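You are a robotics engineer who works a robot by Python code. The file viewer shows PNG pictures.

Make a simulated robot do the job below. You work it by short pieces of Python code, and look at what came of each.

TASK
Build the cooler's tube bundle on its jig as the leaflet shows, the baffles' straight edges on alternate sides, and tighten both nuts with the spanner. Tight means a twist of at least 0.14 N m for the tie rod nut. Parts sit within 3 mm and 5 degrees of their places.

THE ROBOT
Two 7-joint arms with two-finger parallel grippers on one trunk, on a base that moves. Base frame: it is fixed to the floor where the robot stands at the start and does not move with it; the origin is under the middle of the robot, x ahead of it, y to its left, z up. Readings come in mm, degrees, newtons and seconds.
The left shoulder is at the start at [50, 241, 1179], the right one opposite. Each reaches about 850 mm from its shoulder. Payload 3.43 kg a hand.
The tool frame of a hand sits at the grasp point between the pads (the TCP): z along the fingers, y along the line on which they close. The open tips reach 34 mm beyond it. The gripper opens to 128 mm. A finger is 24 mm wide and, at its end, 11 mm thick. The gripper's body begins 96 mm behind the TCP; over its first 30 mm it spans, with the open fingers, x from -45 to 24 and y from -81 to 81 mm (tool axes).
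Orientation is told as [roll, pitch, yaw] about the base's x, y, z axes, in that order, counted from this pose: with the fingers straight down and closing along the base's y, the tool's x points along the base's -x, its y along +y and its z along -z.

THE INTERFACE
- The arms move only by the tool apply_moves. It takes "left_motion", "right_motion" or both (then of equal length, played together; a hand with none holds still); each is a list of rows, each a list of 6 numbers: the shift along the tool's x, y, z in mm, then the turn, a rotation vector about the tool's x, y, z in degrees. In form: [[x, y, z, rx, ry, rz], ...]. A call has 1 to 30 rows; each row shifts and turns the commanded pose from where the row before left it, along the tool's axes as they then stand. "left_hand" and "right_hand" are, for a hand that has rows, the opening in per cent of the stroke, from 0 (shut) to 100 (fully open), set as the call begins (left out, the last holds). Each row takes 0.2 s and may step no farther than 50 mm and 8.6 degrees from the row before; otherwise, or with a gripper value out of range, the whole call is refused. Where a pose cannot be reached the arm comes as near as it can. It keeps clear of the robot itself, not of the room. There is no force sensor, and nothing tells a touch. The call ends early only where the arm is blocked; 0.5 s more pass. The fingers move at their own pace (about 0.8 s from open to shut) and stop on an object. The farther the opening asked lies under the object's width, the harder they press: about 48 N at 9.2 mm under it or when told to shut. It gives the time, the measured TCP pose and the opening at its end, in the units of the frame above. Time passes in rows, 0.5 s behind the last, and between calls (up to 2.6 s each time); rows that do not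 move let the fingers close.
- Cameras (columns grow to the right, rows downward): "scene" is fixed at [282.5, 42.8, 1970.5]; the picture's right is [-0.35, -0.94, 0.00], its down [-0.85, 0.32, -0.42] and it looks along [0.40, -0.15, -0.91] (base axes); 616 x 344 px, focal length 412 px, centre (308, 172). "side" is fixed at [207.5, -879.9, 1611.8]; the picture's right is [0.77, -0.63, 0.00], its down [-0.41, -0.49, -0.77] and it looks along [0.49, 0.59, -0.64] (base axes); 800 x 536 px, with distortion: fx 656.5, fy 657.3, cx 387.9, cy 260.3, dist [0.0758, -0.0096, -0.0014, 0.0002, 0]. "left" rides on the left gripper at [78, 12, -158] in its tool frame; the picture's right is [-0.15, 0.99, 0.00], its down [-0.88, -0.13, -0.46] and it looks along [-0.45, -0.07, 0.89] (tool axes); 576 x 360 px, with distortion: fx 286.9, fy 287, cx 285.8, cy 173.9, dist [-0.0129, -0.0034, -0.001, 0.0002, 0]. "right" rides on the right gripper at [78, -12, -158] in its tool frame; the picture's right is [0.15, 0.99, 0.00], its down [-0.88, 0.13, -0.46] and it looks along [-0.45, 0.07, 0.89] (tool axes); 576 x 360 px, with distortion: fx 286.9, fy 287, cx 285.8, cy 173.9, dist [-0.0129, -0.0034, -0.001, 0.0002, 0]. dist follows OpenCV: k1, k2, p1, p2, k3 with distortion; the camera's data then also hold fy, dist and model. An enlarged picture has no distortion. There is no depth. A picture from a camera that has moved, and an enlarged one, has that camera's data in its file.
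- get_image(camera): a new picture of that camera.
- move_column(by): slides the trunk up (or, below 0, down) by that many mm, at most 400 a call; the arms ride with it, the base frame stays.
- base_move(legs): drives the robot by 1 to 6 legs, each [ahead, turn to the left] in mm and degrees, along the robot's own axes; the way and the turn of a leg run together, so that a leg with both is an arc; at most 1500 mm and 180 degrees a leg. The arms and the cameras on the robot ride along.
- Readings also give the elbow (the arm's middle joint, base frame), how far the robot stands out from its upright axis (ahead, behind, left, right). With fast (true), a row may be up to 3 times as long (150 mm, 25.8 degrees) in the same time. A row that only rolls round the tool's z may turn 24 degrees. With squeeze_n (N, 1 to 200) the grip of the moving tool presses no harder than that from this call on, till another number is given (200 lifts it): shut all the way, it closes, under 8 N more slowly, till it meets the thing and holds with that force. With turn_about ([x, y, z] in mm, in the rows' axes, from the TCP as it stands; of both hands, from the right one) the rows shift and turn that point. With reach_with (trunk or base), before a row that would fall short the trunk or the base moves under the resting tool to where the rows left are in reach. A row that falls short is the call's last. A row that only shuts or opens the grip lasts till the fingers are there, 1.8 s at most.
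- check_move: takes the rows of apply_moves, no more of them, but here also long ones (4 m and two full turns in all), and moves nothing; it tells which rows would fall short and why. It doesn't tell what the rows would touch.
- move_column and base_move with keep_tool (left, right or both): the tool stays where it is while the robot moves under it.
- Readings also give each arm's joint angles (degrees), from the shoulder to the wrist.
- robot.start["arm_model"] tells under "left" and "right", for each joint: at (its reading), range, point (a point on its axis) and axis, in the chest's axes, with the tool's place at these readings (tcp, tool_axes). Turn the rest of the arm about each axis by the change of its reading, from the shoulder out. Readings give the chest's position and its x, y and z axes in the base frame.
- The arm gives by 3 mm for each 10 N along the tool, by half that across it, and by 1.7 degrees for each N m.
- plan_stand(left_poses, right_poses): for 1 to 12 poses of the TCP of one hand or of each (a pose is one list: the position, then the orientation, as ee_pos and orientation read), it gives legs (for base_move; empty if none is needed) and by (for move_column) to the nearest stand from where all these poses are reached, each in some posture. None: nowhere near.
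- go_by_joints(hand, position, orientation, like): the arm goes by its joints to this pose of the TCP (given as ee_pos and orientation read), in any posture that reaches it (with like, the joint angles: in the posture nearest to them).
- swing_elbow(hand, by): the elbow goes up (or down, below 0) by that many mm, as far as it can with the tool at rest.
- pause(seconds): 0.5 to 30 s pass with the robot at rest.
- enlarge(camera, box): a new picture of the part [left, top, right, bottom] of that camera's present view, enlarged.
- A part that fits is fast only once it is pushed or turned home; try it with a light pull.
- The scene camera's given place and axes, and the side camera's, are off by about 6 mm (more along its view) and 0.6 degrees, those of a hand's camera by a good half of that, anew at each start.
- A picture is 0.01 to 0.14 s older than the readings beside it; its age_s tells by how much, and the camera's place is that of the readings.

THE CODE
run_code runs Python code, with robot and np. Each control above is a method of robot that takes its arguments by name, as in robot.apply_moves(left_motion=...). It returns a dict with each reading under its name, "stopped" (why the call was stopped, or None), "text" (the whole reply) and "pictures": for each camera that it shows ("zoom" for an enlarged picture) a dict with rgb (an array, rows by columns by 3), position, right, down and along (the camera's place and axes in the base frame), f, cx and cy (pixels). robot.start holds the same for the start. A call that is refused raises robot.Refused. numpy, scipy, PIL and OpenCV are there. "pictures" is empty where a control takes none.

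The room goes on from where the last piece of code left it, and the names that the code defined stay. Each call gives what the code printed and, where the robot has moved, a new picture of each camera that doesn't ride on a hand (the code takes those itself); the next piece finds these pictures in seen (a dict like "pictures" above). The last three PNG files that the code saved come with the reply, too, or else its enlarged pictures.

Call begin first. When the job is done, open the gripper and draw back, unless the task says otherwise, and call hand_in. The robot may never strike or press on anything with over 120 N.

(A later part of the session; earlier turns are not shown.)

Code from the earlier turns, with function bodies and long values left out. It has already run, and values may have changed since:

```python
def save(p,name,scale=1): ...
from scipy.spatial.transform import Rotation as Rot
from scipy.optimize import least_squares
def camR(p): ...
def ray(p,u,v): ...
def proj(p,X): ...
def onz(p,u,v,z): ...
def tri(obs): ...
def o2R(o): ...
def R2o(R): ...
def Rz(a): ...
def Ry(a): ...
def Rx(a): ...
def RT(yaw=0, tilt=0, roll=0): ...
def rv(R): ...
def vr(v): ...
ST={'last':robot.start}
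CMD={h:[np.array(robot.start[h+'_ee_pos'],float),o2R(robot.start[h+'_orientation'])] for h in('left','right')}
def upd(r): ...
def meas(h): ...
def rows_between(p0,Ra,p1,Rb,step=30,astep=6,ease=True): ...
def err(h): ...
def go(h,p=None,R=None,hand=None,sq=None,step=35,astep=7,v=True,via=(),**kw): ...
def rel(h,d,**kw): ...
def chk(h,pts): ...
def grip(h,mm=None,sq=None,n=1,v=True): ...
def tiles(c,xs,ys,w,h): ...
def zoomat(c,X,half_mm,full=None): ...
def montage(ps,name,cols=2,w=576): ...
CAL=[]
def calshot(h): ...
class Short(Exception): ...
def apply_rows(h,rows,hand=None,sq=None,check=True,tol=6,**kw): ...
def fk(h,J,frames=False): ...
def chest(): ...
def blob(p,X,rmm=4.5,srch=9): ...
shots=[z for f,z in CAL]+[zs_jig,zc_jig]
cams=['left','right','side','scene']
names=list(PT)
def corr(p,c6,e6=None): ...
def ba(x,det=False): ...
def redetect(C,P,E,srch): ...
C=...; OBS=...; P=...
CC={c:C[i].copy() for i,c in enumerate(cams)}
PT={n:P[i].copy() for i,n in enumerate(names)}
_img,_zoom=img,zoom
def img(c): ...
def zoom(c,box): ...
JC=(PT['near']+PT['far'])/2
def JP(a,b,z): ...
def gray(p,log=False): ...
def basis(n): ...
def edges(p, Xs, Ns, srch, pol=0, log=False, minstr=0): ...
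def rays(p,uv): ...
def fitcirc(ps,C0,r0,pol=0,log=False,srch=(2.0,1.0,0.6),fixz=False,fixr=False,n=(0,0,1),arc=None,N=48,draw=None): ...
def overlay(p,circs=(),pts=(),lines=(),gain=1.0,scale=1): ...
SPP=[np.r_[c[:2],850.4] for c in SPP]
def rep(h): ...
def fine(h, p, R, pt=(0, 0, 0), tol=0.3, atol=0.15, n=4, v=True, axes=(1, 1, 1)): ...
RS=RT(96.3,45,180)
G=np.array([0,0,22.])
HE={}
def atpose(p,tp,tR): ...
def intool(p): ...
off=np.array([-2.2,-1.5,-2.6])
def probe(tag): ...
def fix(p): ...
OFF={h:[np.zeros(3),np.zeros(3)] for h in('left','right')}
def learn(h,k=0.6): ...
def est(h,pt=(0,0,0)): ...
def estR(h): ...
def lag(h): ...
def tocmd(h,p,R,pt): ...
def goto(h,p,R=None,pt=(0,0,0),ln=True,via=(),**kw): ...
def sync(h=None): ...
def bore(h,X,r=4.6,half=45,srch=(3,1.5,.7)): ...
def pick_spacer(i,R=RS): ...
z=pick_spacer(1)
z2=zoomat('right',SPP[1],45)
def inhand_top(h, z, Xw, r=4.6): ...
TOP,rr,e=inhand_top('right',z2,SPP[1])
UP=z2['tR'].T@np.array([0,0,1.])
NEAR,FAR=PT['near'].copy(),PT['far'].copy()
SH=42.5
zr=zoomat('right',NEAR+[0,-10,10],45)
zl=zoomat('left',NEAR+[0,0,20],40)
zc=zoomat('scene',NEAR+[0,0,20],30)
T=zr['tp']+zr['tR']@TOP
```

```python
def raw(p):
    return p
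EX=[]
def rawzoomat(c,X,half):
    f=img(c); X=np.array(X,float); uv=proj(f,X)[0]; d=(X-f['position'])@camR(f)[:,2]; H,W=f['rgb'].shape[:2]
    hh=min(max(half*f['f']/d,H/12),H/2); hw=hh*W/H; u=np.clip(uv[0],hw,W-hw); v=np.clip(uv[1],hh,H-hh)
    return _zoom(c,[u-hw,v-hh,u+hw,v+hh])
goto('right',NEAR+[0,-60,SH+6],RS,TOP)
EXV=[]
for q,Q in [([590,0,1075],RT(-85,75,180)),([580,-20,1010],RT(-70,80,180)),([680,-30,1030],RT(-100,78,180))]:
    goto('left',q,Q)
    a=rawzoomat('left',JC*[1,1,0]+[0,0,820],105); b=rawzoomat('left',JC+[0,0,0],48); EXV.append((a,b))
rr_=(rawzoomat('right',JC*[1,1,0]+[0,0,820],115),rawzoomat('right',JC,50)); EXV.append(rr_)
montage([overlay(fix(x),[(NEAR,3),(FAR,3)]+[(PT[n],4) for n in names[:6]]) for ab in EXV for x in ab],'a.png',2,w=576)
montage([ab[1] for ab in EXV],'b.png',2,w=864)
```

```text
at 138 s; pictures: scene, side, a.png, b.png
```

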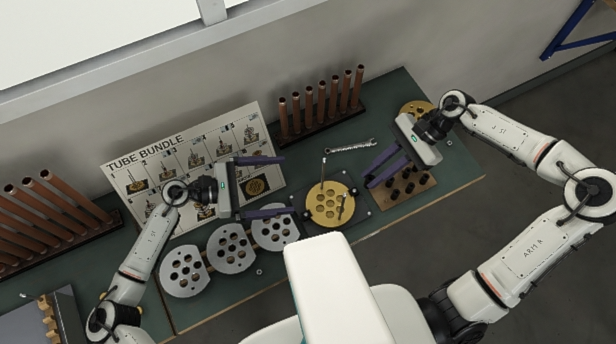

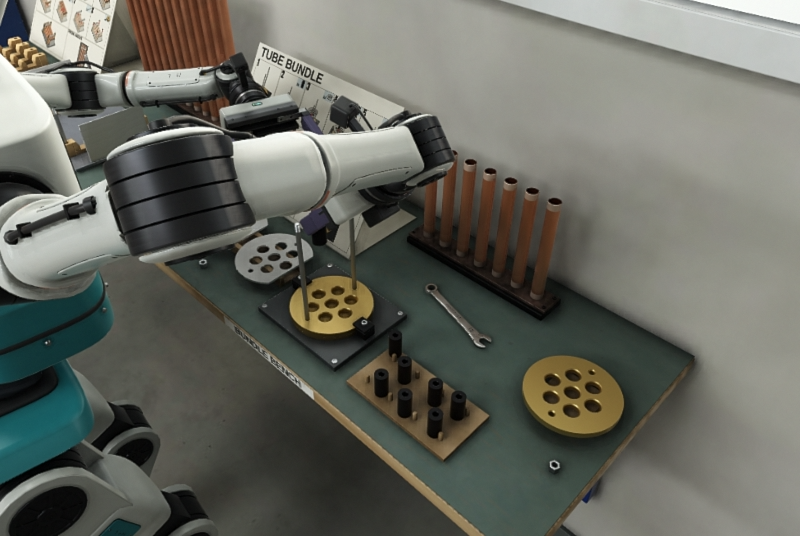

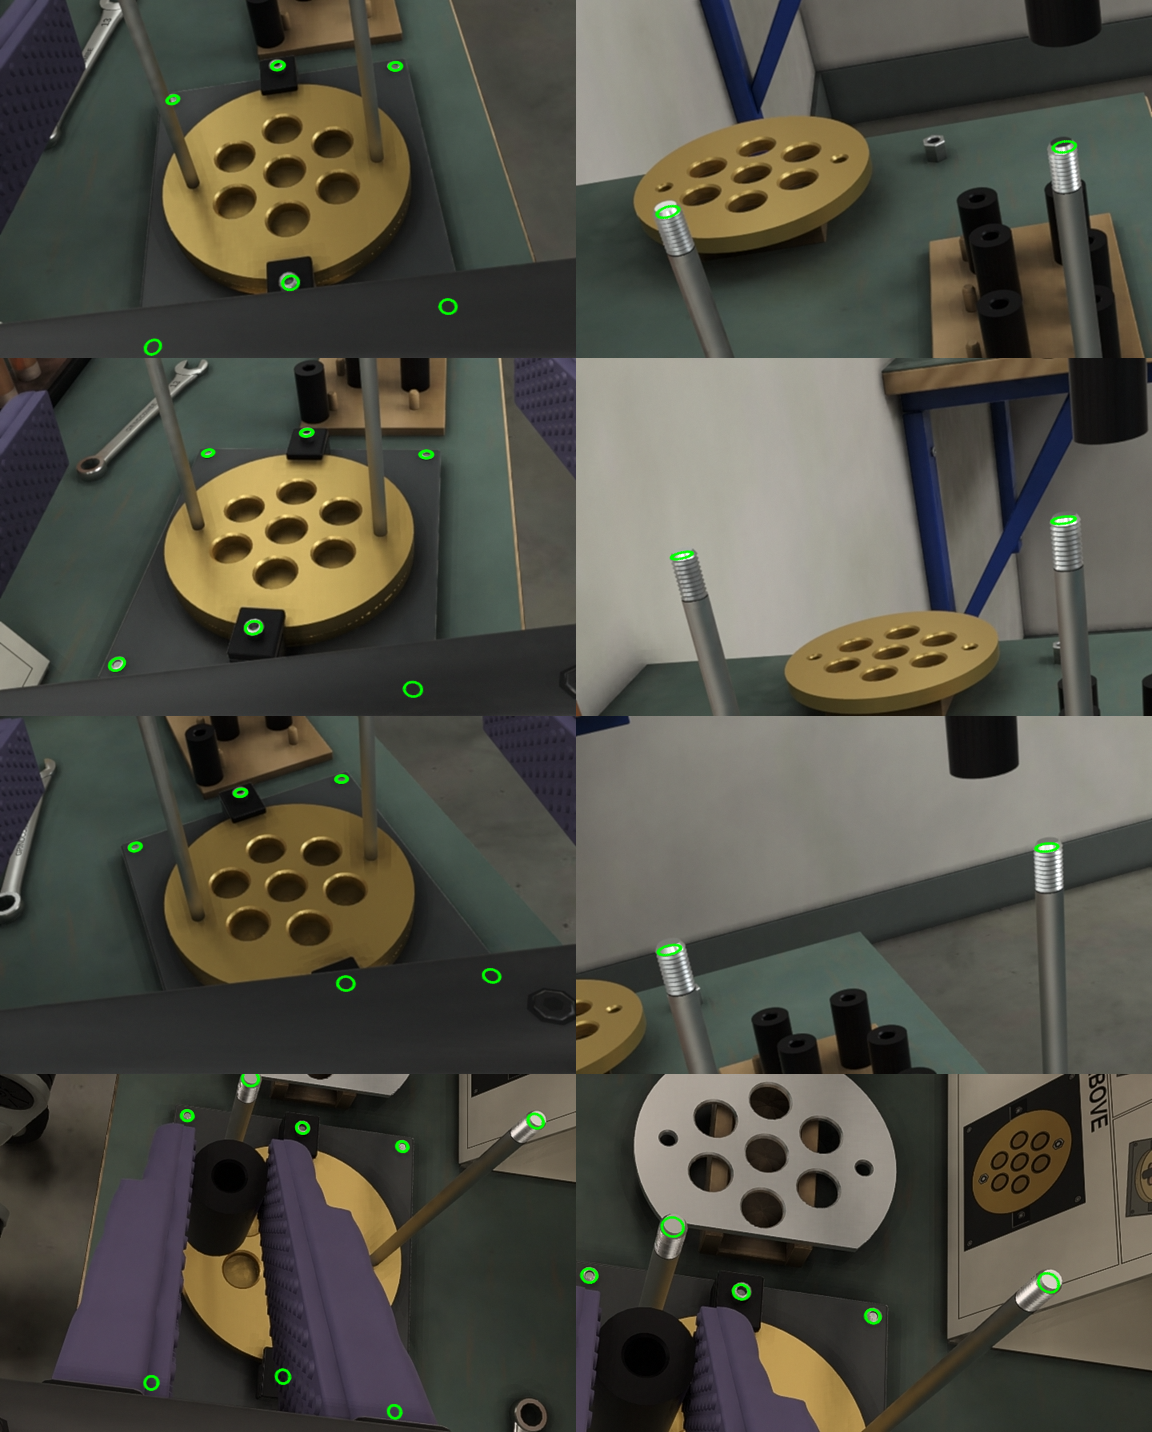

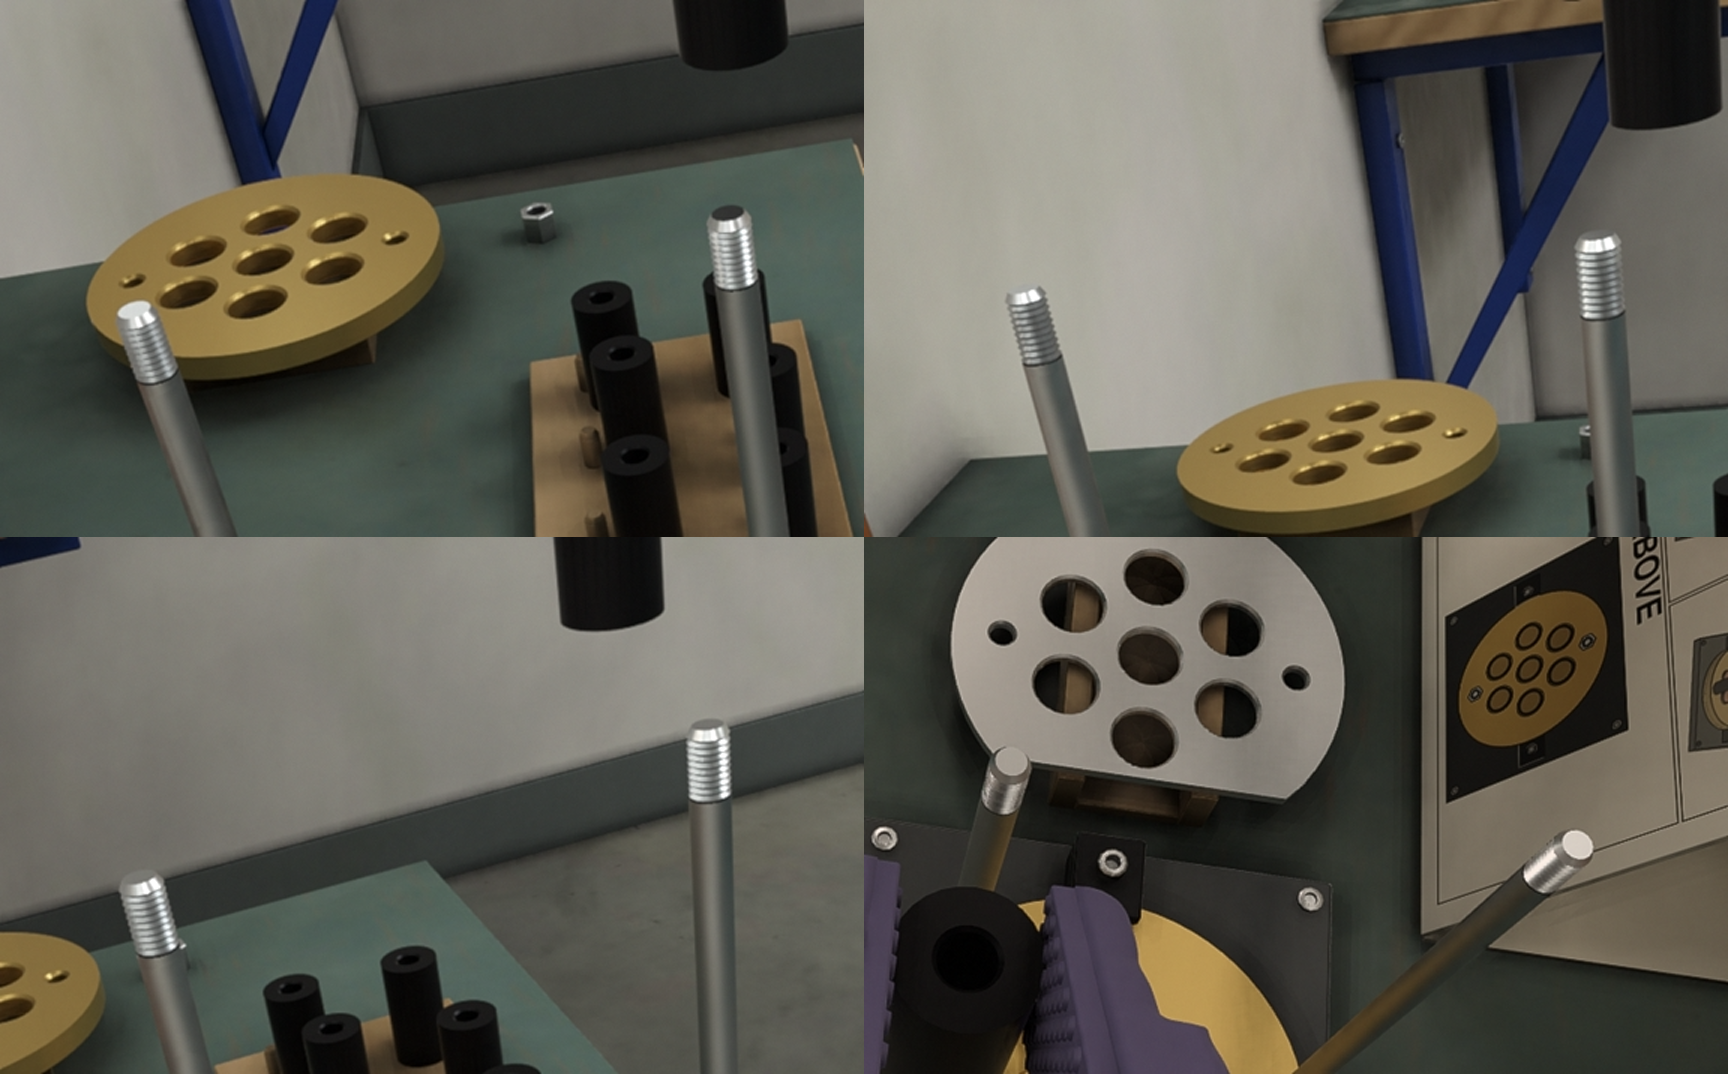

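```python
NOM={}
for h,t in (('left',[77.6,11.7,-158.3]),('right',[77.6,-11.7,-158.3])):
    L=[z for f,z in CAL if z['cam']==h]; NOM[h]=(np.array(t),Rot.from_matrix([z['tR'].T@camR(z) for z in L]).mean().as_matrix())
def fuse_raw(p):
    if p['cam'] not in NOM: return p
    t,R=NOM[p['cam']]; R2=camR(p)@R.T; Rf=vr(0.6*rv(R2@p['tR'].T))@p['tR']; tp=0.5*(p['tp']+p['position']-Rf@t)
    q=dict(p); q['tp'],q['tR']=tp,Rf; q['position']=tp+Rf@t; q['right'],q['down'],q['along']=(Rf@R).T; return q
n0=len(shots); grp=list(range(n0))
OB2=list(OBS); sh2=list(shots)
clk=[((729,212),(134,309)),((734,236),(161,290)),((709,187),(141,340)),((147,227),(712,308))]
vis=[['c1','c2','s3'],['c1','c2','s1','s2','s3'],['c2','s2','s3'],['s4','c1','s1']]
for k,(a,b) in enumerate(EXV):
    sh2+= [a,b]; grp+=[n0+k]*2; ia,ib=len(sh2)-2,len(sh2)-1
    for n,uv in zip(('near','far'),clk[k]): OB2.append((ib,n,(np.array(uv)+.5)/1.5-.5))
    for n in vis[k]:
        q=blob(fix(a if k<3 else b),PT[n],rmm=3.8,srch=5)
        if q is not None: OB2.append((ia if k<3 else ib,n,q))
        else: print('miss',k,n)
sh2=[fuse_raw(p) for p in sh2]
# bore ray in nominal tool frame
uvb=proj(zr,zr['tp']+zr['tR']@np.array([3.9,-0.61,20.24]))[0]
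zrt=dict(zr); zrt['position']=NOM['right'][0]; zrt['right'],zrt['down'],zrt['along']=NOM['right'][1].T
def ba2(x,det=False):
    C=x[:24].reshape(4,6); P=x[24:48].reshape(-1,3); E=x[48:].reshape(-1,6)
    qs=[corr(p,C[cams.index(p['cam'])],E[grp[i]]) for i,p in enumerate(sh2)]
    res=[(proj(qs[i],P[names.index(n)])[0]-q)/0.6 for i,n,q in OB2]
    o,d=ray(corr(zrt,C[1]),*uvb); yb=(o+d*(20.24-o[2])/d[2])[1]
    if det: return C,P,E,np.array(res)*0.6,yb
    pri=[[yb/0.25],(C[:2,:3]/3).ravel(),(C[:2,3:]/0.35).ravel(),(C[2:,:3]/6).ravel(),(C[2:,3:]/0.6).ravel(),(E[:,:3]/0.42).ravel(),(E[:,3:]/0.07).ravel()]
    return np.concatenate([np.ravel(res)]+pri)
sol=least_squares(ba2,np.r_[C.ravel(),P.ravel(),np.zeros(6*(n0+4))],loss='soft_l1',f_scale=2)
C,P,E,res,yb=ba2(sol.x,True)
print(C,yb);print(dict(zip(names,P.round(2).tolist())));print(E[-4:],E.std(0));print('rms',np.sqrt((res**2).mean()),[(OB2[k][:2],res[k]) for k in range(len(res)) if np.abs(res[k]).max()>1.5])
cov=np.linalg.inv(sol.jac.T@sol.jac); print(np.sqrt(np.diag(cov))[:48].reshape(-1,6))
```

```text
[[-5.41  0.45  0.3   0.17 -0.27  0.15]
 [-2.32  2.16 -0.39 -0.02 -0.06 -0.19]
 [-1.59  1.73  2.39 -0.05 -0.21 -0.17]
 [ 3.56 -0.22 -4.41 -0.37  0.32 -0.03]] -0.2631662682290603
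{'s1': [716.64, -78.82, 812.13], 's2': [737.12, -260.23, 812.16], 's3': [585.67, -277.25, 812.31], 's4': [565.31, -96.12, 812.95], 'c1': [642.04, -97.3, 837.63], 'c2': [660.14, -258.83, 837.42], 'near': [597.45, -184.13, 1025.28], 'far': [705.07, -171.94, 1025.23]}
[[-0.35  0.15 -0.22  0.01  0.04 -0.  ]
 [ 0.44 -0.02  0.04 -0.05 -0.02  0.02]
 [ 0.31 -0.21 -0.74 -0.01  0.03  0.  ]
 [ 0.04 -0.05 -0.19 -0.02  0.05 -0.04]] [0.28 0.32 0.3  0.03 0.03 0.03]
rms 0.3114446854932461 [((11, 's4'), array([-0.15,  2.14]))]
[[0.39 0.43 0.83 0.05 0.05 0.07]
 [0.27 0.34 0.82 0.04 0.04 0.07]
 [2.18 2.4  2.73 0.13 0.11 0.1 ]
 [2.38 2.4  3.17 0.12 0.12 0.13]
 [0.27 0.29 0.64 0.28 0.33 0.62]
 [0.31 0.38 0.6  0.34 0.3  0.68]
 [0.24 0.26 0.54 0.22 0.32 0.54]
 [0.24 0.21 0.38 0.19 0.2  0.38]]
at 138 s; pictures: none, as the robot has not moved
```

```python
CC={c:C[i].copy() for i,c in enumerate(cams)}; PT={n:P[i].copy() for i,n in enumerate(names)}
for h in NOM: t,R=NOM[h]; HE[h]=(t+R@CC[h][:3],R@vr(CC[h][3:]))
NEAR,FAR=PT['near'].copy(),PT['far'].copy(); NEAR[2]=FAR[2]=1025.25; JC=(NEAR+FAR)/2; JYAW=6.4
cal=[corr(p,C[cams.index(p['cam'])],E[grp[i]]) for i,p in enumerate(sh2)]
use=cal[:17]+[cal[17],cal[19],cal[21]]
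print('centre hole',fitcirc(use,np.r_[JC[:2],825],12,pol=1))
for a in range(6):
    X=JP(34.3*np.cos(np.radians(30+60*a)),34.3*np.sin(np.radians(30+60*a)),825); c,r,e=fitcirc(use,X,12,pol=1); print(Rz(-JYAW)@(c-JC*[1,1,0]),r,e)
print('rim',fitcirc(cal[:9],np.r_[JC[:2],825],72,pol=-1,N=120))
zc=zoomat('scene',JC,60)
for X in (NEAR,FAR): print('scene tip',fitcirc([zc],X,4.0,pol=-1,fixz=True,srch=(1.2,.8),arc=(-100,40)),X)
goto('left',[590,-10,1060],RT(-85,75,180))
z=zoomat('right',est('right',TOP),45); TOP,rr,e=inhand_top('right',z,z['tp']+z['tR']@TOP); print(TOP,rr,e)
goto('right',NEAR+[0,0,SH+4],RS,TOP); goto('right',NEAR+[0,0,SH+4],RS,TOP)
T=est('right',TOP)
zc=zoomat('scene',T,25); c,r,e=fitcirc([zc],T,4.8,pol=1,log=True,fixz=True,srch=(3,1.5,.8)); print('scene bore - rod',c-NEAR,r,e,'est',T-NEAR)
zl=zoomat('left',NEAR+[0,0,20],35)
montage([overlay(p,[(NEAR,3),(T,4.6),(T-[0,0,SH],11)],gain=1.4) for p in (zl,zc)],'a.png',2,w=720)
```

```text
centre hole (array([ 650.62, -177.99,  825.12]), np.float64(12.089682241984747), 0.2898895319493864)
[ 28.9   17.07 825.17] 12.116590321741489 0.33410675658705813
[ -0.67  34.1  825.1 ] 12.148020829191902 0.30052324080446624
[-30.12  17.22 825.12] 11.995800799254983 0.2670055720717812
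[-30.11 -16.81 825.12] 11.980880955313284 0.2439184421573657
[ -0.6 -34.  825. ] 12.036979733817796 0.2702098407385929
[ 28.93 -16.97 825.06] 12.092482581210483 0.30643377836816565
rim (array([ 651.14, -178.15,  827.07]), np.float64(72.2691550051754), 0.07041163874069412)
scene tip (array([ 597.35, -184.35, 1025.25]), np.float64(2.9141687754149816), 0.009759741767521257) [ 597.45 -184.13 1025.25]
scene tip (array([ 704.87, -172.32, 1025.25]), np.float64(3.1126680474097004), 0.028975639065686343) [ 705.07 -171.94 1025.25]
[ 4.08 -0.23 20.42] 4.926517992193778 0.03565813020792774
scene bore - rod [ 0.14  1.05 46.41] 4.490653610513817 0.1416021299668091 est [-0.11  0.11 46.41]
at 141 s; pictures: scene, side, a.png
```

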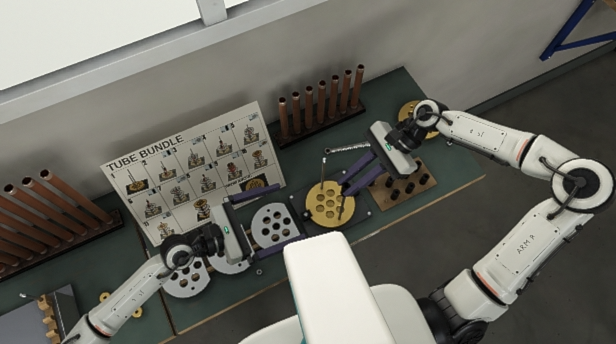

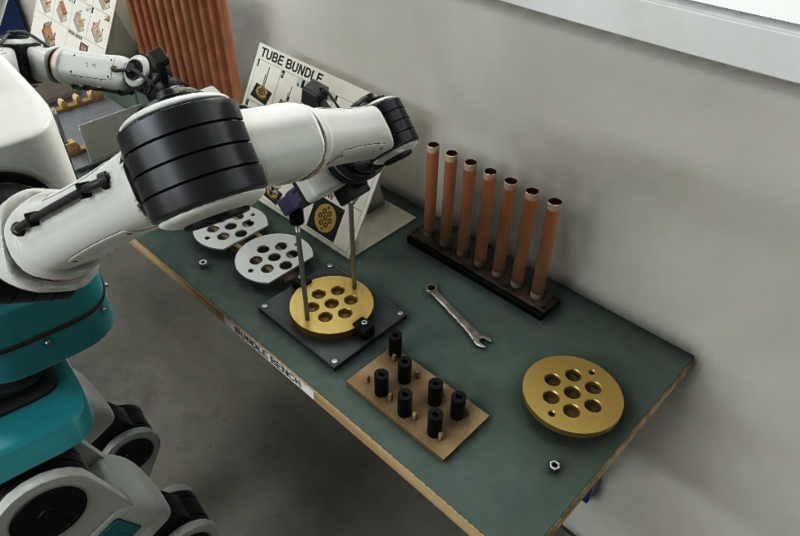

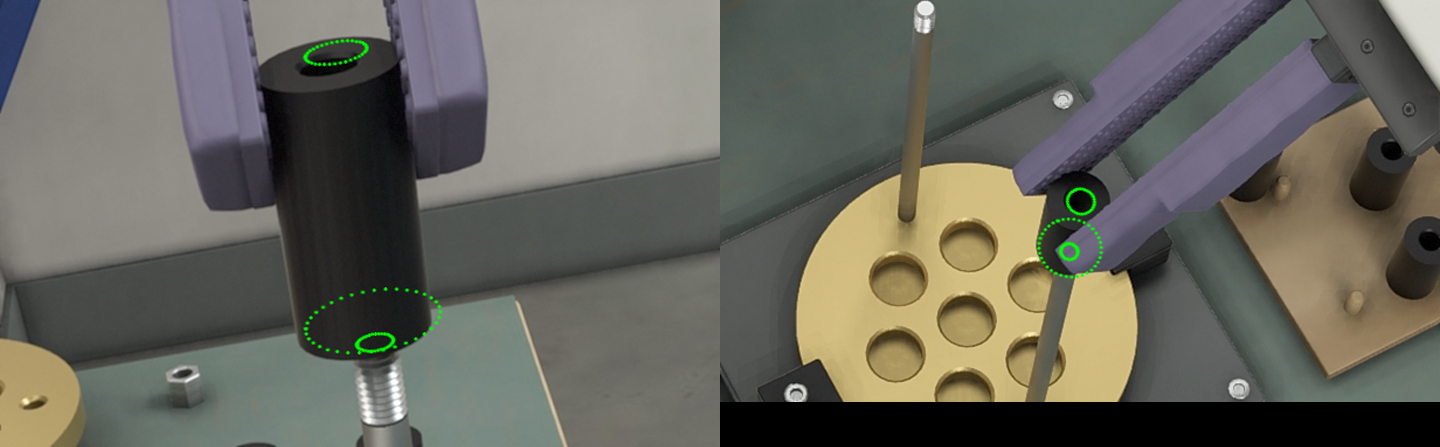

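```python
def cylfit(p,X,r,z0,z1,srch=(2.5,1.0),pol=0,log=True,N=24,zref=None):
    X=np.array(X,float); v=X[:2]-p['position'][:2]; D=np.linalg.norm(v); v=np.r_[v/D,0]; u=np.array([v[1],-v[0],0])
    zs=np.linspace(z0,z1,N); zref=(z0+z1)/2 if zref is None else zref; x=np.array([0,0,r])
    for s in srch:
        dat=[]
        for sg in(-1,1):
            Xs=np.c_[np.tile(X[:2],(N,1)),zs]+u*(x[0]+x[1]*(zs-zref)+sg*x[2])[:,None]
            uv,idx,st=edges(p,Xs,np.tile(u*sg,(N,1)),s,pol,log)
            if len(uv)<4: return None
            d=rays(p,uv); t=((X-p['position'])@v)/(d@v); Q=p['position']+d*t[:,None]
            dat+=[(sg,q[2]-zref,(q-X)@u) for q in Q]
        A=np.array(dat); so=least_squares(lambda y:y[0]+y[1]*A[:,1]+A[:,0]*y[2]-A[:,2],x,loss='cauchy',f_scale=0.15); x=so.x
    return dict(u=u[:2],off=x[0],slope=np.degrees(x[1]),r=x[2],res=np.median(np.abs(so.fun)))
def fmt(d): return None if d is None else {k:np.round(v,2).tolist() for k,v in d.items()}
def spacer_offset(rod,show=True):
    T=est('right',TOP); zb=T[2]-SH; cons=[]; ims=[]
    zl=zoomat('left',rod+[0,0,5],35); a=cylfit(zl,rod,11,zb+1,zb+18,zref=zb); b=cylfit(zl,rod,4,rod[2]-30,rod[2]-14,zref=rod[2]-15)
    print(' left',fmt(a),fmt(b))
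    if a and b and abs(a['r']-11)<.5 and abs(b['r']-4)<.5: cons.append((a['u'],a['off']-b['off'],0.25))
    zc=zoomat('scene',T,25); c,r,e=fitcirc([zc],T,4.8,pol=1,log=True,fixz=True,srch=(3,1.5,.8))
    if c is not None:
        d=(c-rod)[:2]+[0.15,0.3]; print(' scene',d,round(r,2),round(e,2))
        v=T[:2]-zc['position'][:2]; v/=np.linalg.norm(v); u=np.array([v[1],-v[0]])
        if abs(r-4.6)<.5 and e<.25: cons+=[(u,u@d,0.25),(v,v@d,0.6)]
    d=(T-rod)[:2]; cons+=[(np.array([1,0]),d[0],.9),(np.array([0,1]),d[1],.9)]
    A=np.array([c[0]/c[2] for c in cons]); y=np.array([c[1]/c[2] for c in cons]); o=np.linalg.lstsq(A,y,rcond=None)[0]
    print(' offset',o,len(cons)); return o,[zl,zc]
for k in range(3):
    o,ims=spacer_offset(NEAR)
    if np.linalg.norm(o)<0.6: break
    rel('right',[-o[0],-o[1],0],v=False); OFF['right'][0][:2]+=0.5*(o-(est('right',TOP)-NEAR)[:2]-o)*0
for k in range(2):
    rel('right',[0,0,-5],v=False); print('lag',*lag('right'))
ims.append(zoomat('left',NEAR+[0,0,5],35)); ims.append(zoomat('right',est('right',TOP),45))
montage(ims,'a.png',2)
```

```text
left {'u': [-1.0, -0.08], 'off': -1.4, 'slope': 0.45, 'r': 10.67, 'res': 0.03} {'u': [-1.0, -0.08], 'off': -0.09, 'slope': -0.11, 'r': 4.14, 'res': 0.02}
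 scene [0.31 1.37] 4.49 0.14
 offset [1.01 0.93] 5
 left {'u': [-1.0, -0.08], 'off': 0.2, 'slope': 0.3, 'r': 10.59, 'res': 0.03} {'u': [-1.0, -0.08], 'off': 0.16, 'slope': -0.06, 'r': 4.14, 'res': 0.02}
 scene [-0.89 -0.37] 4.46 0.1
 offset [-0.21 -0.72] 5
 left {'u': [-1.0, -0.08], 'off': -0.1, 'slope': 0.15, 'r': 10.64, 'res': 0.03} {'u': [-1.0, -0.08], 'off': 0.05, 'slope': -0.33, 'r': 4.15, 'res': 0.02}
 scene [-0.77  0.58] 4.47 0.12
 offset [-0.09  0.2 ] 5
lag [ 1.14 -0.45 -1.39] [ 0.04 -0.01 -0.07]
lag [ 1.   -0.3  -1.61] [-0.09 -0.05 -0.08]
at 144 s; pictures: scene, side, a.png
```

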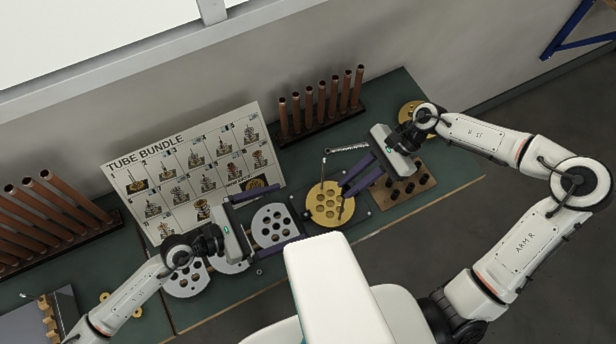

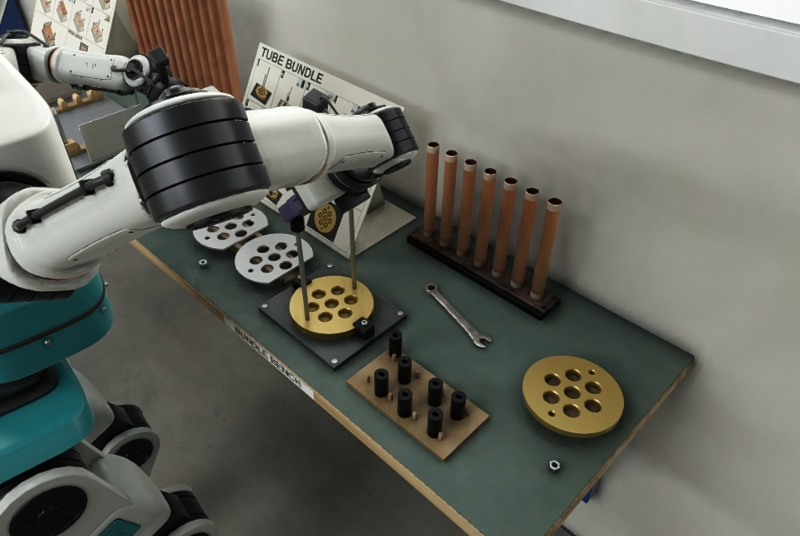

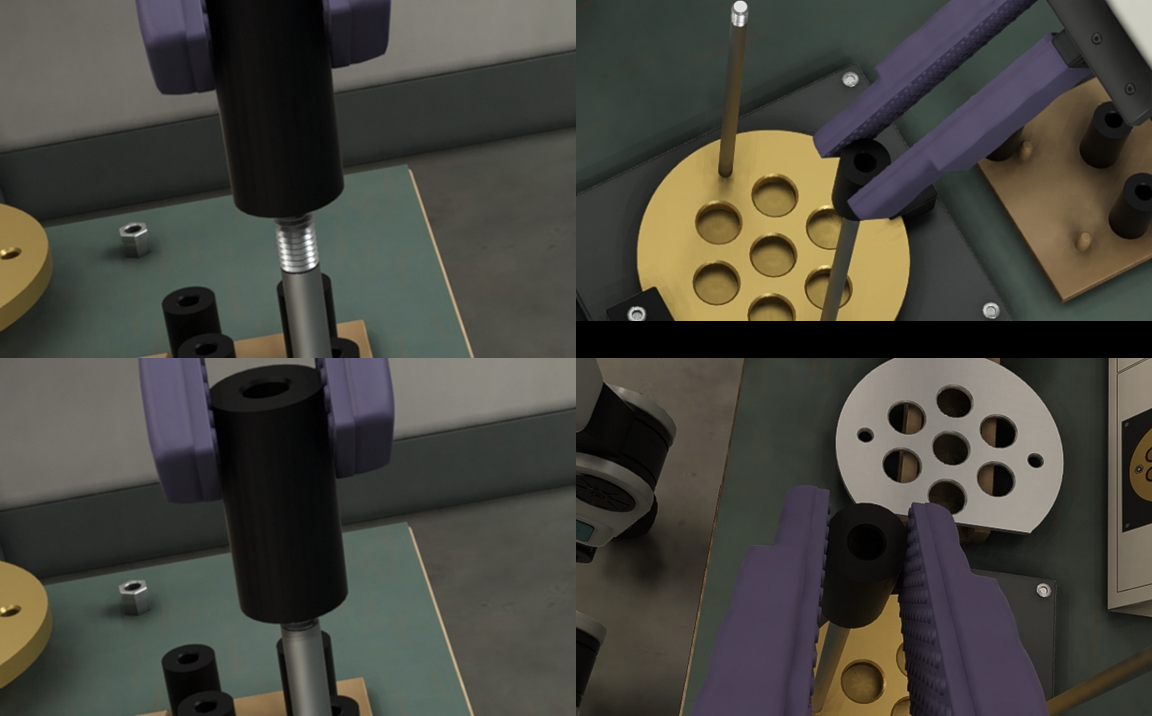

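```python
def descend(h,pt,ztarget,stepz=40,lim=3.0,speed=12):
    while True:
        dz=ztarget-est(h,pt)[2]
        if dz>-0.2: break
        rel(h,[0,0,max(dz,-stepz)],step=speed,v=False); l,w=lag(h); print(' z %.1f lag'%est(h,pt)[2],l,w)
        if l[2]>lim: raise RuntimeError('jam')
ZB=827.0
descend('right',TOP,ZB+SH+6)
goto('left',[590,-30,940],RT(-85,70,180))
zl=zoomat('left',np.r_[NEAR[:2],ZB+22],35)
descend('right',TOP,ZB+SH+1)
zl2=zoomat('left',np.r_[NEAR[:2],ZB+22],35)
montage([overlay(p,[(np.r_[NEAR[:2],ZB],11),(np.r_[NEAR[:2],ZB+SH],11)]) for p in (zl,zl2)],'a.png',2,w=720); rep('right')
```

```text
z 1021.7 lag [ 0.79 -0.74 -1.29] [0.05 0.03 0.11]
 z 981.7 lag [ 0.38 -0.1  -1.69] [ 0.05 -0.06 -0.1 ]
 z 941.7 lag [ 0.72  0.14 -1.86] [ 0.   -0.08 -0.02]
 z 901.7 lag [ 0.72 -1.37 -1.99] [ 0.03 -0.07 -0.03]
 z 875.5 lag [ 0.82 -0.5  -2.82] [0.08 0.03 0.04]
 z 870.5 lag [ 1.18 -0.94 -0.15] [0.12 0.08 0.08]
right at [ 599.9 -201.2  882.1] [ -0.1  45.1 -83.6] err [-0.82 -0.32 -0.81] [-0.03  0.27  0.02] open 20.5 J [-61, 129, 22, 104, -9, 41, -114] elb [441, -478, 1259]
at 154 s; pictures: scene, side, a.png
```

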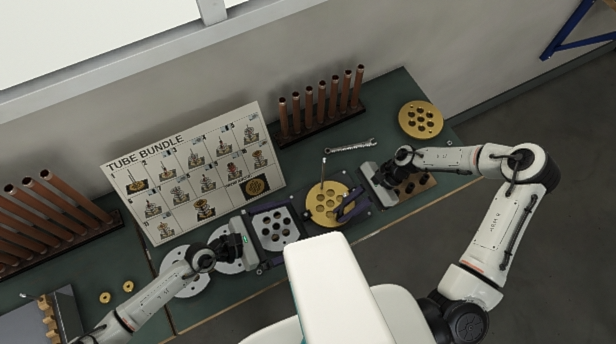

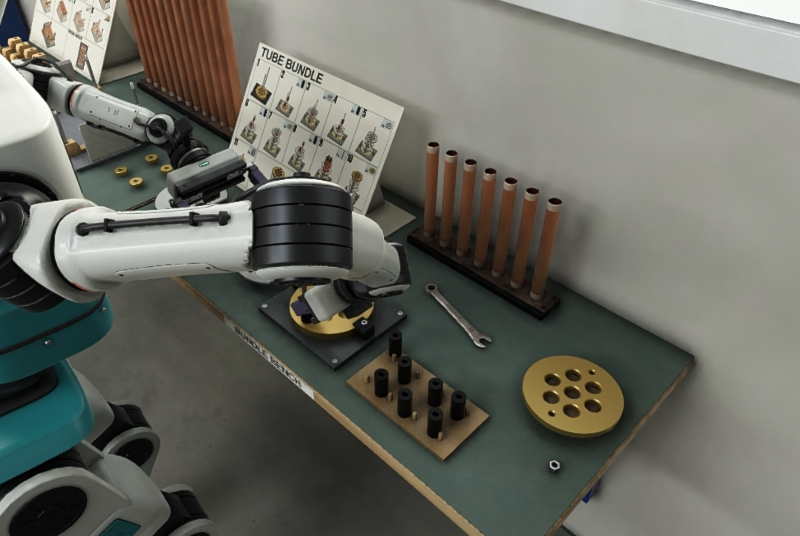

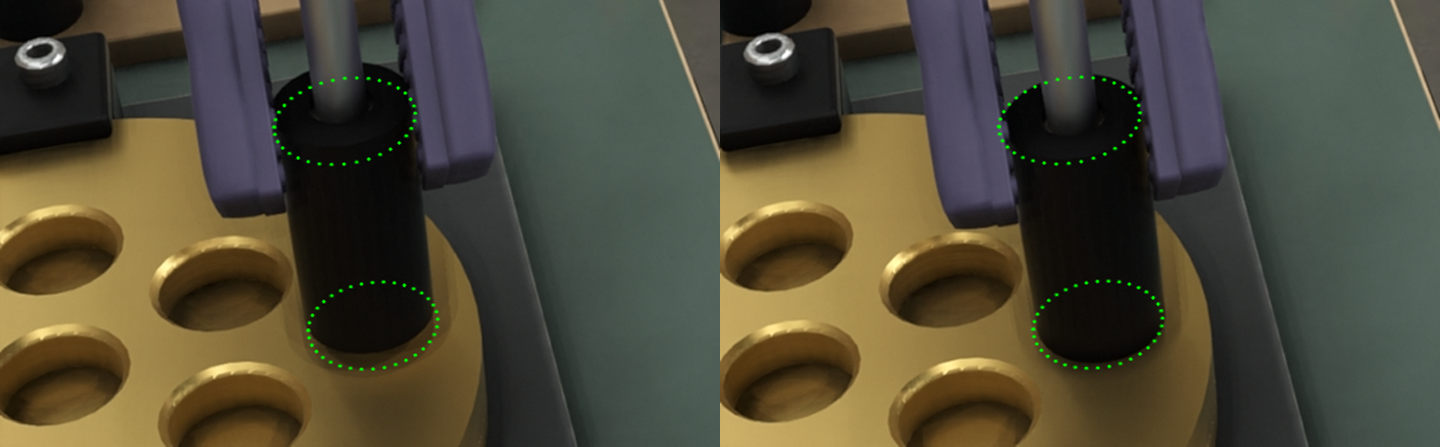

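```python
def back(h,d,**kw): return rel(h,-d*CMD[h][1][:,2],v=False,**kw)
grip('right',32); zl3=zoomat('left',np.r_[NEAR[:2],ZB+22],35)
back('right',70); learn('right')
def fetch_spacer(i,rod):
    global TOP
    z=pick_spacer(i); grip('right',0,sq=30); assert 19<ST['right_opening']<22.5
    z2=zoomat('right',SPP[i],45); TOP,rr,e=inhand_top('right',z2,SPP[i]); print('top in tool',TOP,round(rr,2),round(e,2))
    X=SPP[i]
    goto('right',rod+[0,-45,SH+10],RS,TOP,via=[(X+[0,0,60],None),([rod[0],min(X[1],-300)*.5-150,1050],None)])
    z3=zoomat('right',est('right',TOP),45); T2,rr,e=inhand_top('right',z3,z3['tp']+z3['tR']@TOP); print('after carry',T2); assert np.linalg.norm(T2-TOP)<1
    goto('right',rod+[0,0,SH+5],RS,TOP); goto('right',rod+[0,0,SH+5],RS,TOP)
    for k in range(4):
        o,ims=spacer_offset(rod)
        if np.linalg.norm(o)<0.65: break
        rel('right',[-.8*o[0],-.8*o[1],0],v=False)
    return [z2]+ims
goto('left',[670,-10,1060],RT(-85,75,180),via=[([590,-10,1050],None)])
ims=fetch_spacer(0,FAR)
montage([overlay(zl3,[(np.r_[NEAR[:2],ZB],11),(np.r_[NEAR[:2],ZB+SH],11)])]+ims,'a.png',2)
```

```text
right opening 32.7
bore [ 673.79 -321.66  850.4 ] 4.95 0.02 rel [  2.58   2.22 -21.2 ]
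Traceback (most recent call last):
  File "code20", line 38, in pick_spacer
    rel('right',[d[0],d[1],X[2]-4-est('right',G)[2]],step=10,v=False)
    ~~~^^^^^^^^^^^^^^^^^^^^^^^^^^^^^^^^^^^^^^^^^^^^^^^^^^^^^^^^^^^^^^
  File "code7", line 61, in rel
    def rel(h,d,**kw): return go(h,CMD[h][0]+np.array(d,float),**kw)
                              ~~^^^^^^^^^^^^^^^^^^^^^^^^^^^^^^^^^^^^
  File "code7", line 58, in go
    r=apply_rows(h,rows,hand,sq,**kw)
  File "code12", line 9, in apply_rows
    if not t.startswith('every row is in reach'): raise Short(t)
                                                  ^^^^^^^^^^^^^^
Short: right hand would fall short: row 2, 3, 4, 5 (row 2: joint 1 at its end (1 is at the shoulder); short by 5.0 mm and 0.0 degrees; another posture of the arm reaches the last pose; with reach_with the robot looks for a place from which the rows are in reach)
at 162 s; pictures: scene, side, 465_zoom.png, 479_zoom.png
```

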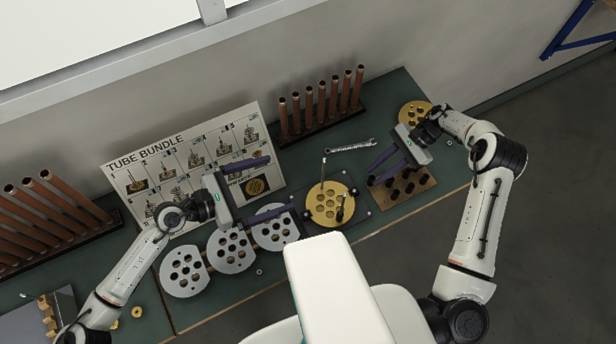

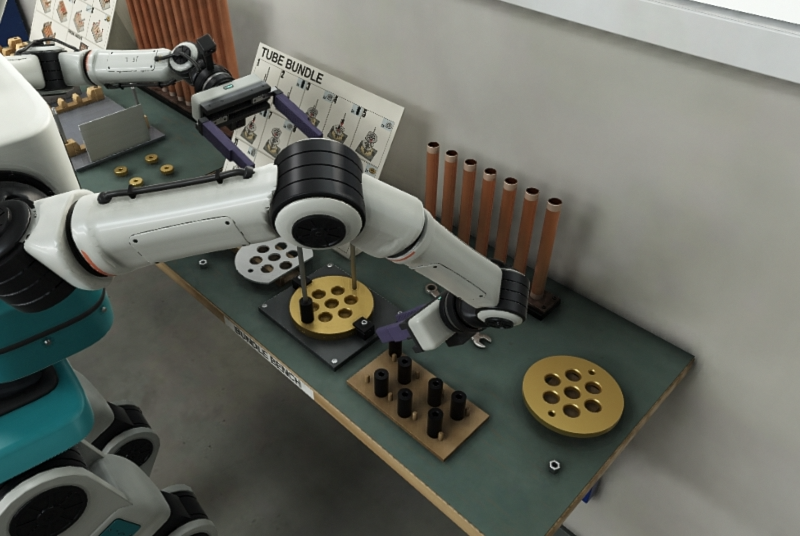

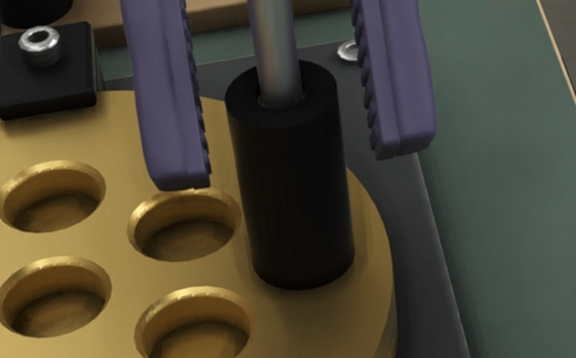

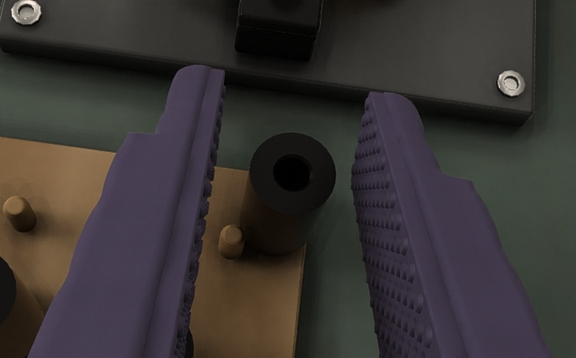

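```python
rel('right',[0,0,40],v=False)
r=robot.move_column(by=-90,keep_tool='both'); upd(r); print(r['text']); sync()
r=robot.swing_elbow(hand='right',by=-60); upd(r); sync('right'); rep('right'); rep('left')
for i in (0,6,7):
    chk('right',[(SPP[i]+[0,0,50]-RS@G,RS),(SPP[i]-[0,0,4]-RS@G,RS)])
chk('right',[(FAR+[0,0,60]-RS@G,RS),(FAR-[0,0,160]-RS@G,RS)])
```

```text
time_s: 165.4
left_ee_pos: [671.3, -11.9, 1060.4]
left_orientation: [0.3, 74.9, 95.5]
left_opening: 128.2
left_joint angles: [73.8, 45.3, -63.8, 106.4, -55.6, 41.9, -41.1]
left_elbow: [480.0, 447.4, 1036.3]
right_ee_pos: [676.0, -338.4, 926.5]
right_orientation: [0.0, 45.0, -83.7]
right_opening: 32.7
right_joint angles: [-46.8, 139.0, 2.9, 73.3, 8.8, 78.6, -124.0]
right_elbow: [438.0, -447.1, 1238.3]
trunk travel left (down, up): [-261.0, 140.0]
robot x, y, heading: [200.9, -0.7, -0.2]
stands out: [551.0, 280.0, 519.0, 559.0]
chest position: [204.3, -1.1, 1091.7]
chest axes: [[1.0, -0.003, 0.0], [0.003, 1.0, 0.0], [0.0, 0.0, 1.0]]
right at [ 675.5 -338.6  926.3] [  0.   45.  -83.7] err [ 0.8   0.52 -0.36] [-0.02  0.01 -0.09] open 32.7 J [-54, 123, 31, 73, -17, 80, -107] elb [405, -496, 1183]
left at [ 670.7  -12.9 1058.9] [ 0.2 74.8 95.3] err [-0.04 -0.98 -1.75] [ 0.14 -0.06 -0.02] open 128.2 J [74, 45, -64, 106, -56, 42, -41] elb [485, 445, 1037]
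every row is in reach
right hand would fall short: row 1, 2 (row 1: joint 1 at its end (1 is at the shoulder); short by 7.0 mm and 0.0 degrees; another posture of the arm reaches the last pose; with reach_with the robot looks for a place from which the rows are in reach)
every row is in reach
every row is in reach
at 167 s; pictures: scene, side
```

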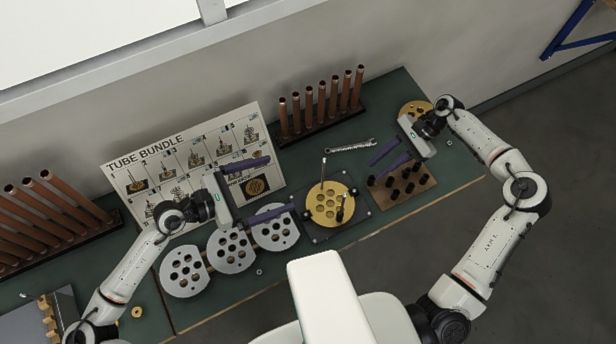

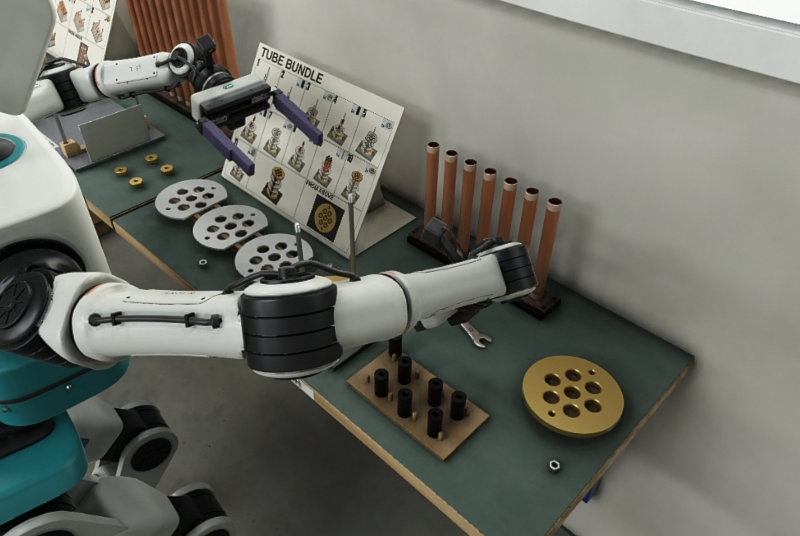

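```python
SPP[0][:2]=[673.5,-322.3]
ims=fetch_spacer(0,FAR)
montage([overlay(zl3,[(np.r_[NEAR[:2],ZB],11),(np.r_[NEAR[:2],ZB+SH],11)])]+ims,'a.png',2)
```

```text
bore [ 674.32 -322.85  850.4 ] 4.62 0.09 rel [ -1.23   1.27 -21.93]
before closing: rel [0.44 0.88 4.28] lag [ 0.26 -0.56 -0.27]
right opening 20.8
top in tool [ 3.29 -0.23 19.78] 4.94 0.02
after carry [ 3.31 -0.25 19.8 ]
 left {'u': [-0.98, -0.18], 'off': -1.15, 'slope': -0.12, 'r': 10.69, 'res': 0.09} {'u': [-0.98, -0.18], 'off': 0.3, 'slope': 0.16, 'r': 4.06, 'res': 0.03}
 scene [0.11 1.19] 4.38 0.13
 offset [1.06 0.85] 5
 left {'u': [-0.98, -0.18], 'off': 0.13, 'slope': 0.39, 'r': 10.66, 'res': 0.07} {'u': [-0.98, -0.18], 'off': 0.38, 'slope': 0.15, 'r': 4.07, 'res': 0.02}
 scene [-1.79  1.32] 4.4 0.09
 offset [-0.23  0.71] 5
 left {'u': [-0.98, -0.18], 'off': -0.09, 'slope': 0.4, 'r': 10.64, 'res': 0.07} {'u': [-0.98, -0.18], 'off': 0.14, 'slope': 0.13, 'r': 4.06, 'res': 0.03}
 scene [-1.8   1.08] 4.35 0.13
 offset [-0.19  0.42] 5
at 177 s; pictures: scene, side, a.png
```

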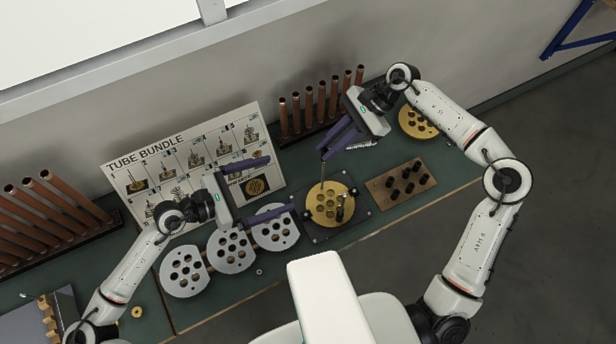

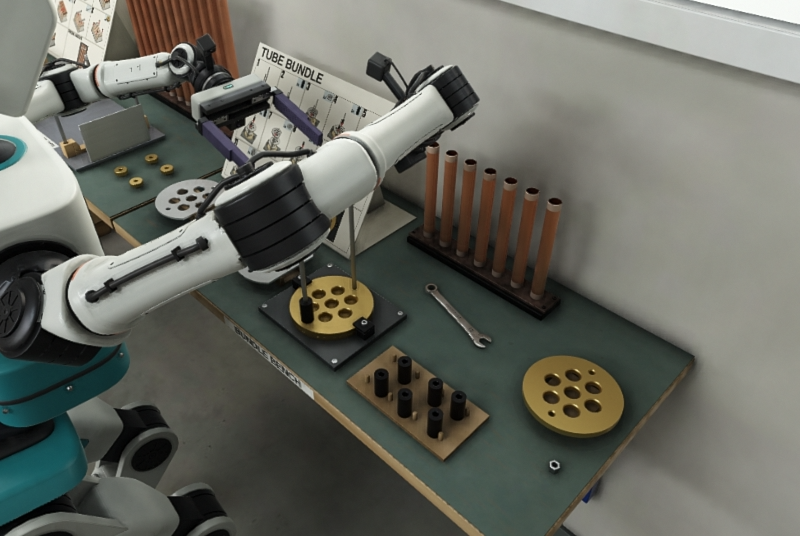

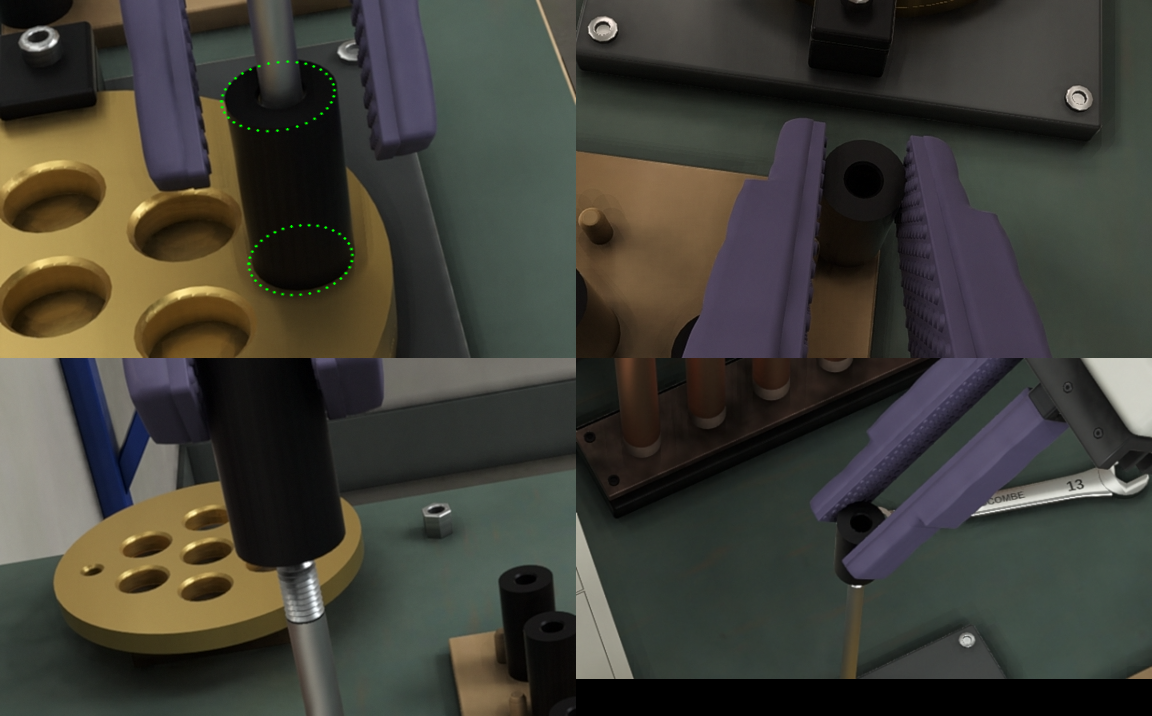

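```python
def seat_spacer(rod,zb):
    for k in range(2):
        rel('right',[0,0,-6],v=False); l,w=lag('right'); print('lag',l,w); assert l[2]<2.2
    a=zoomat('left',rod+[0,0,5],35)
    descend('right',TOP,zb+SH+8)
    learn('right',0.7)
    descend('right',TOP,zb+SH+1.0)
    grip('right',32); back('right',70); learn('right'); return a
a=seat_spacer(FAR,ZB+.5)
goto('right',[640,-400,1060],RT(70,45,180))
VB=[]
for q,Q in [([600,30,1020],RT(-60,30,180)),([580,140,1030],RT(-60,30,180)),([560,270,1030],RT(-60,28,180))]:
    try:
        goto('left',q,Q); rep('left'); VB.append(img('left'))
        for X in ([641,-6,827],[626,131,827],[611,268,827]): VB.append(zoomat('left',X,80))
    except Short as e: print(e)
montage([a,zoomat('side',np.r_[JC[:2],850],60)]+VB[0:12:4]+[VB[1],VB[6],VB[11]],'a.png',2)
```

```text
lag [-0.94  0.01 -1.19] [ 0.13 -0.09  0.08]
lag [-1.14  2.4  -0.89] [-0.05  0.07  0.2 ]
 z 1021.3 lag [-0.94  0.28 -1.69] [ 0.04 -0.05  0.15]
 z 981.3 lag [-0.44 -0.68 -1.16] [ 0.   -0.05  0.06]
 z 941.3 lag [-0.64 -0.74 -1.49] [-0.04  0.01  0.16]
 z 901.3 lag [-1.14 -0.01  1.14] [ 0.01 -0.06  0.08]
 z 878.0 lag [-0.8   0.    1.44] [ 0.06 -0.21  0.03]
 z 871.0 lag [-0.08  0.48 -0.29] [-0.04  0.09  0.13]
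right opening 31.7
left at [ 600.    30.4 1017.8] [  0.   30.3 119.8] err [ 0.   0.4 -2.2] [-0.26 -0.15 -0.2 ] open 128.2 J [110, 40, -85, 122, -80, 70, 25] elb [486, 425, 1177]
left at [ 578.6  140.5 1029.7] [  0.3  30.1 120.1] err [-1.5   0.83 -1.39] [-0.31  0.06 -0.11] open 128.2 J [109, 63, -79, 128, -70, 76, 10] elb [404, 508, 1141]
left at [ 561.7  268.5 1028.6] [ -0.1  28.3 119.8] err [ 0.94 -0.35 -3.  ] [-0.44 -0.24 -0.21] open 128.2 J [106, 84, -75, 125, -63, 86, -13] elb [303, 547, 1110]
at 197 s; pictures: scene, side, a.png
```

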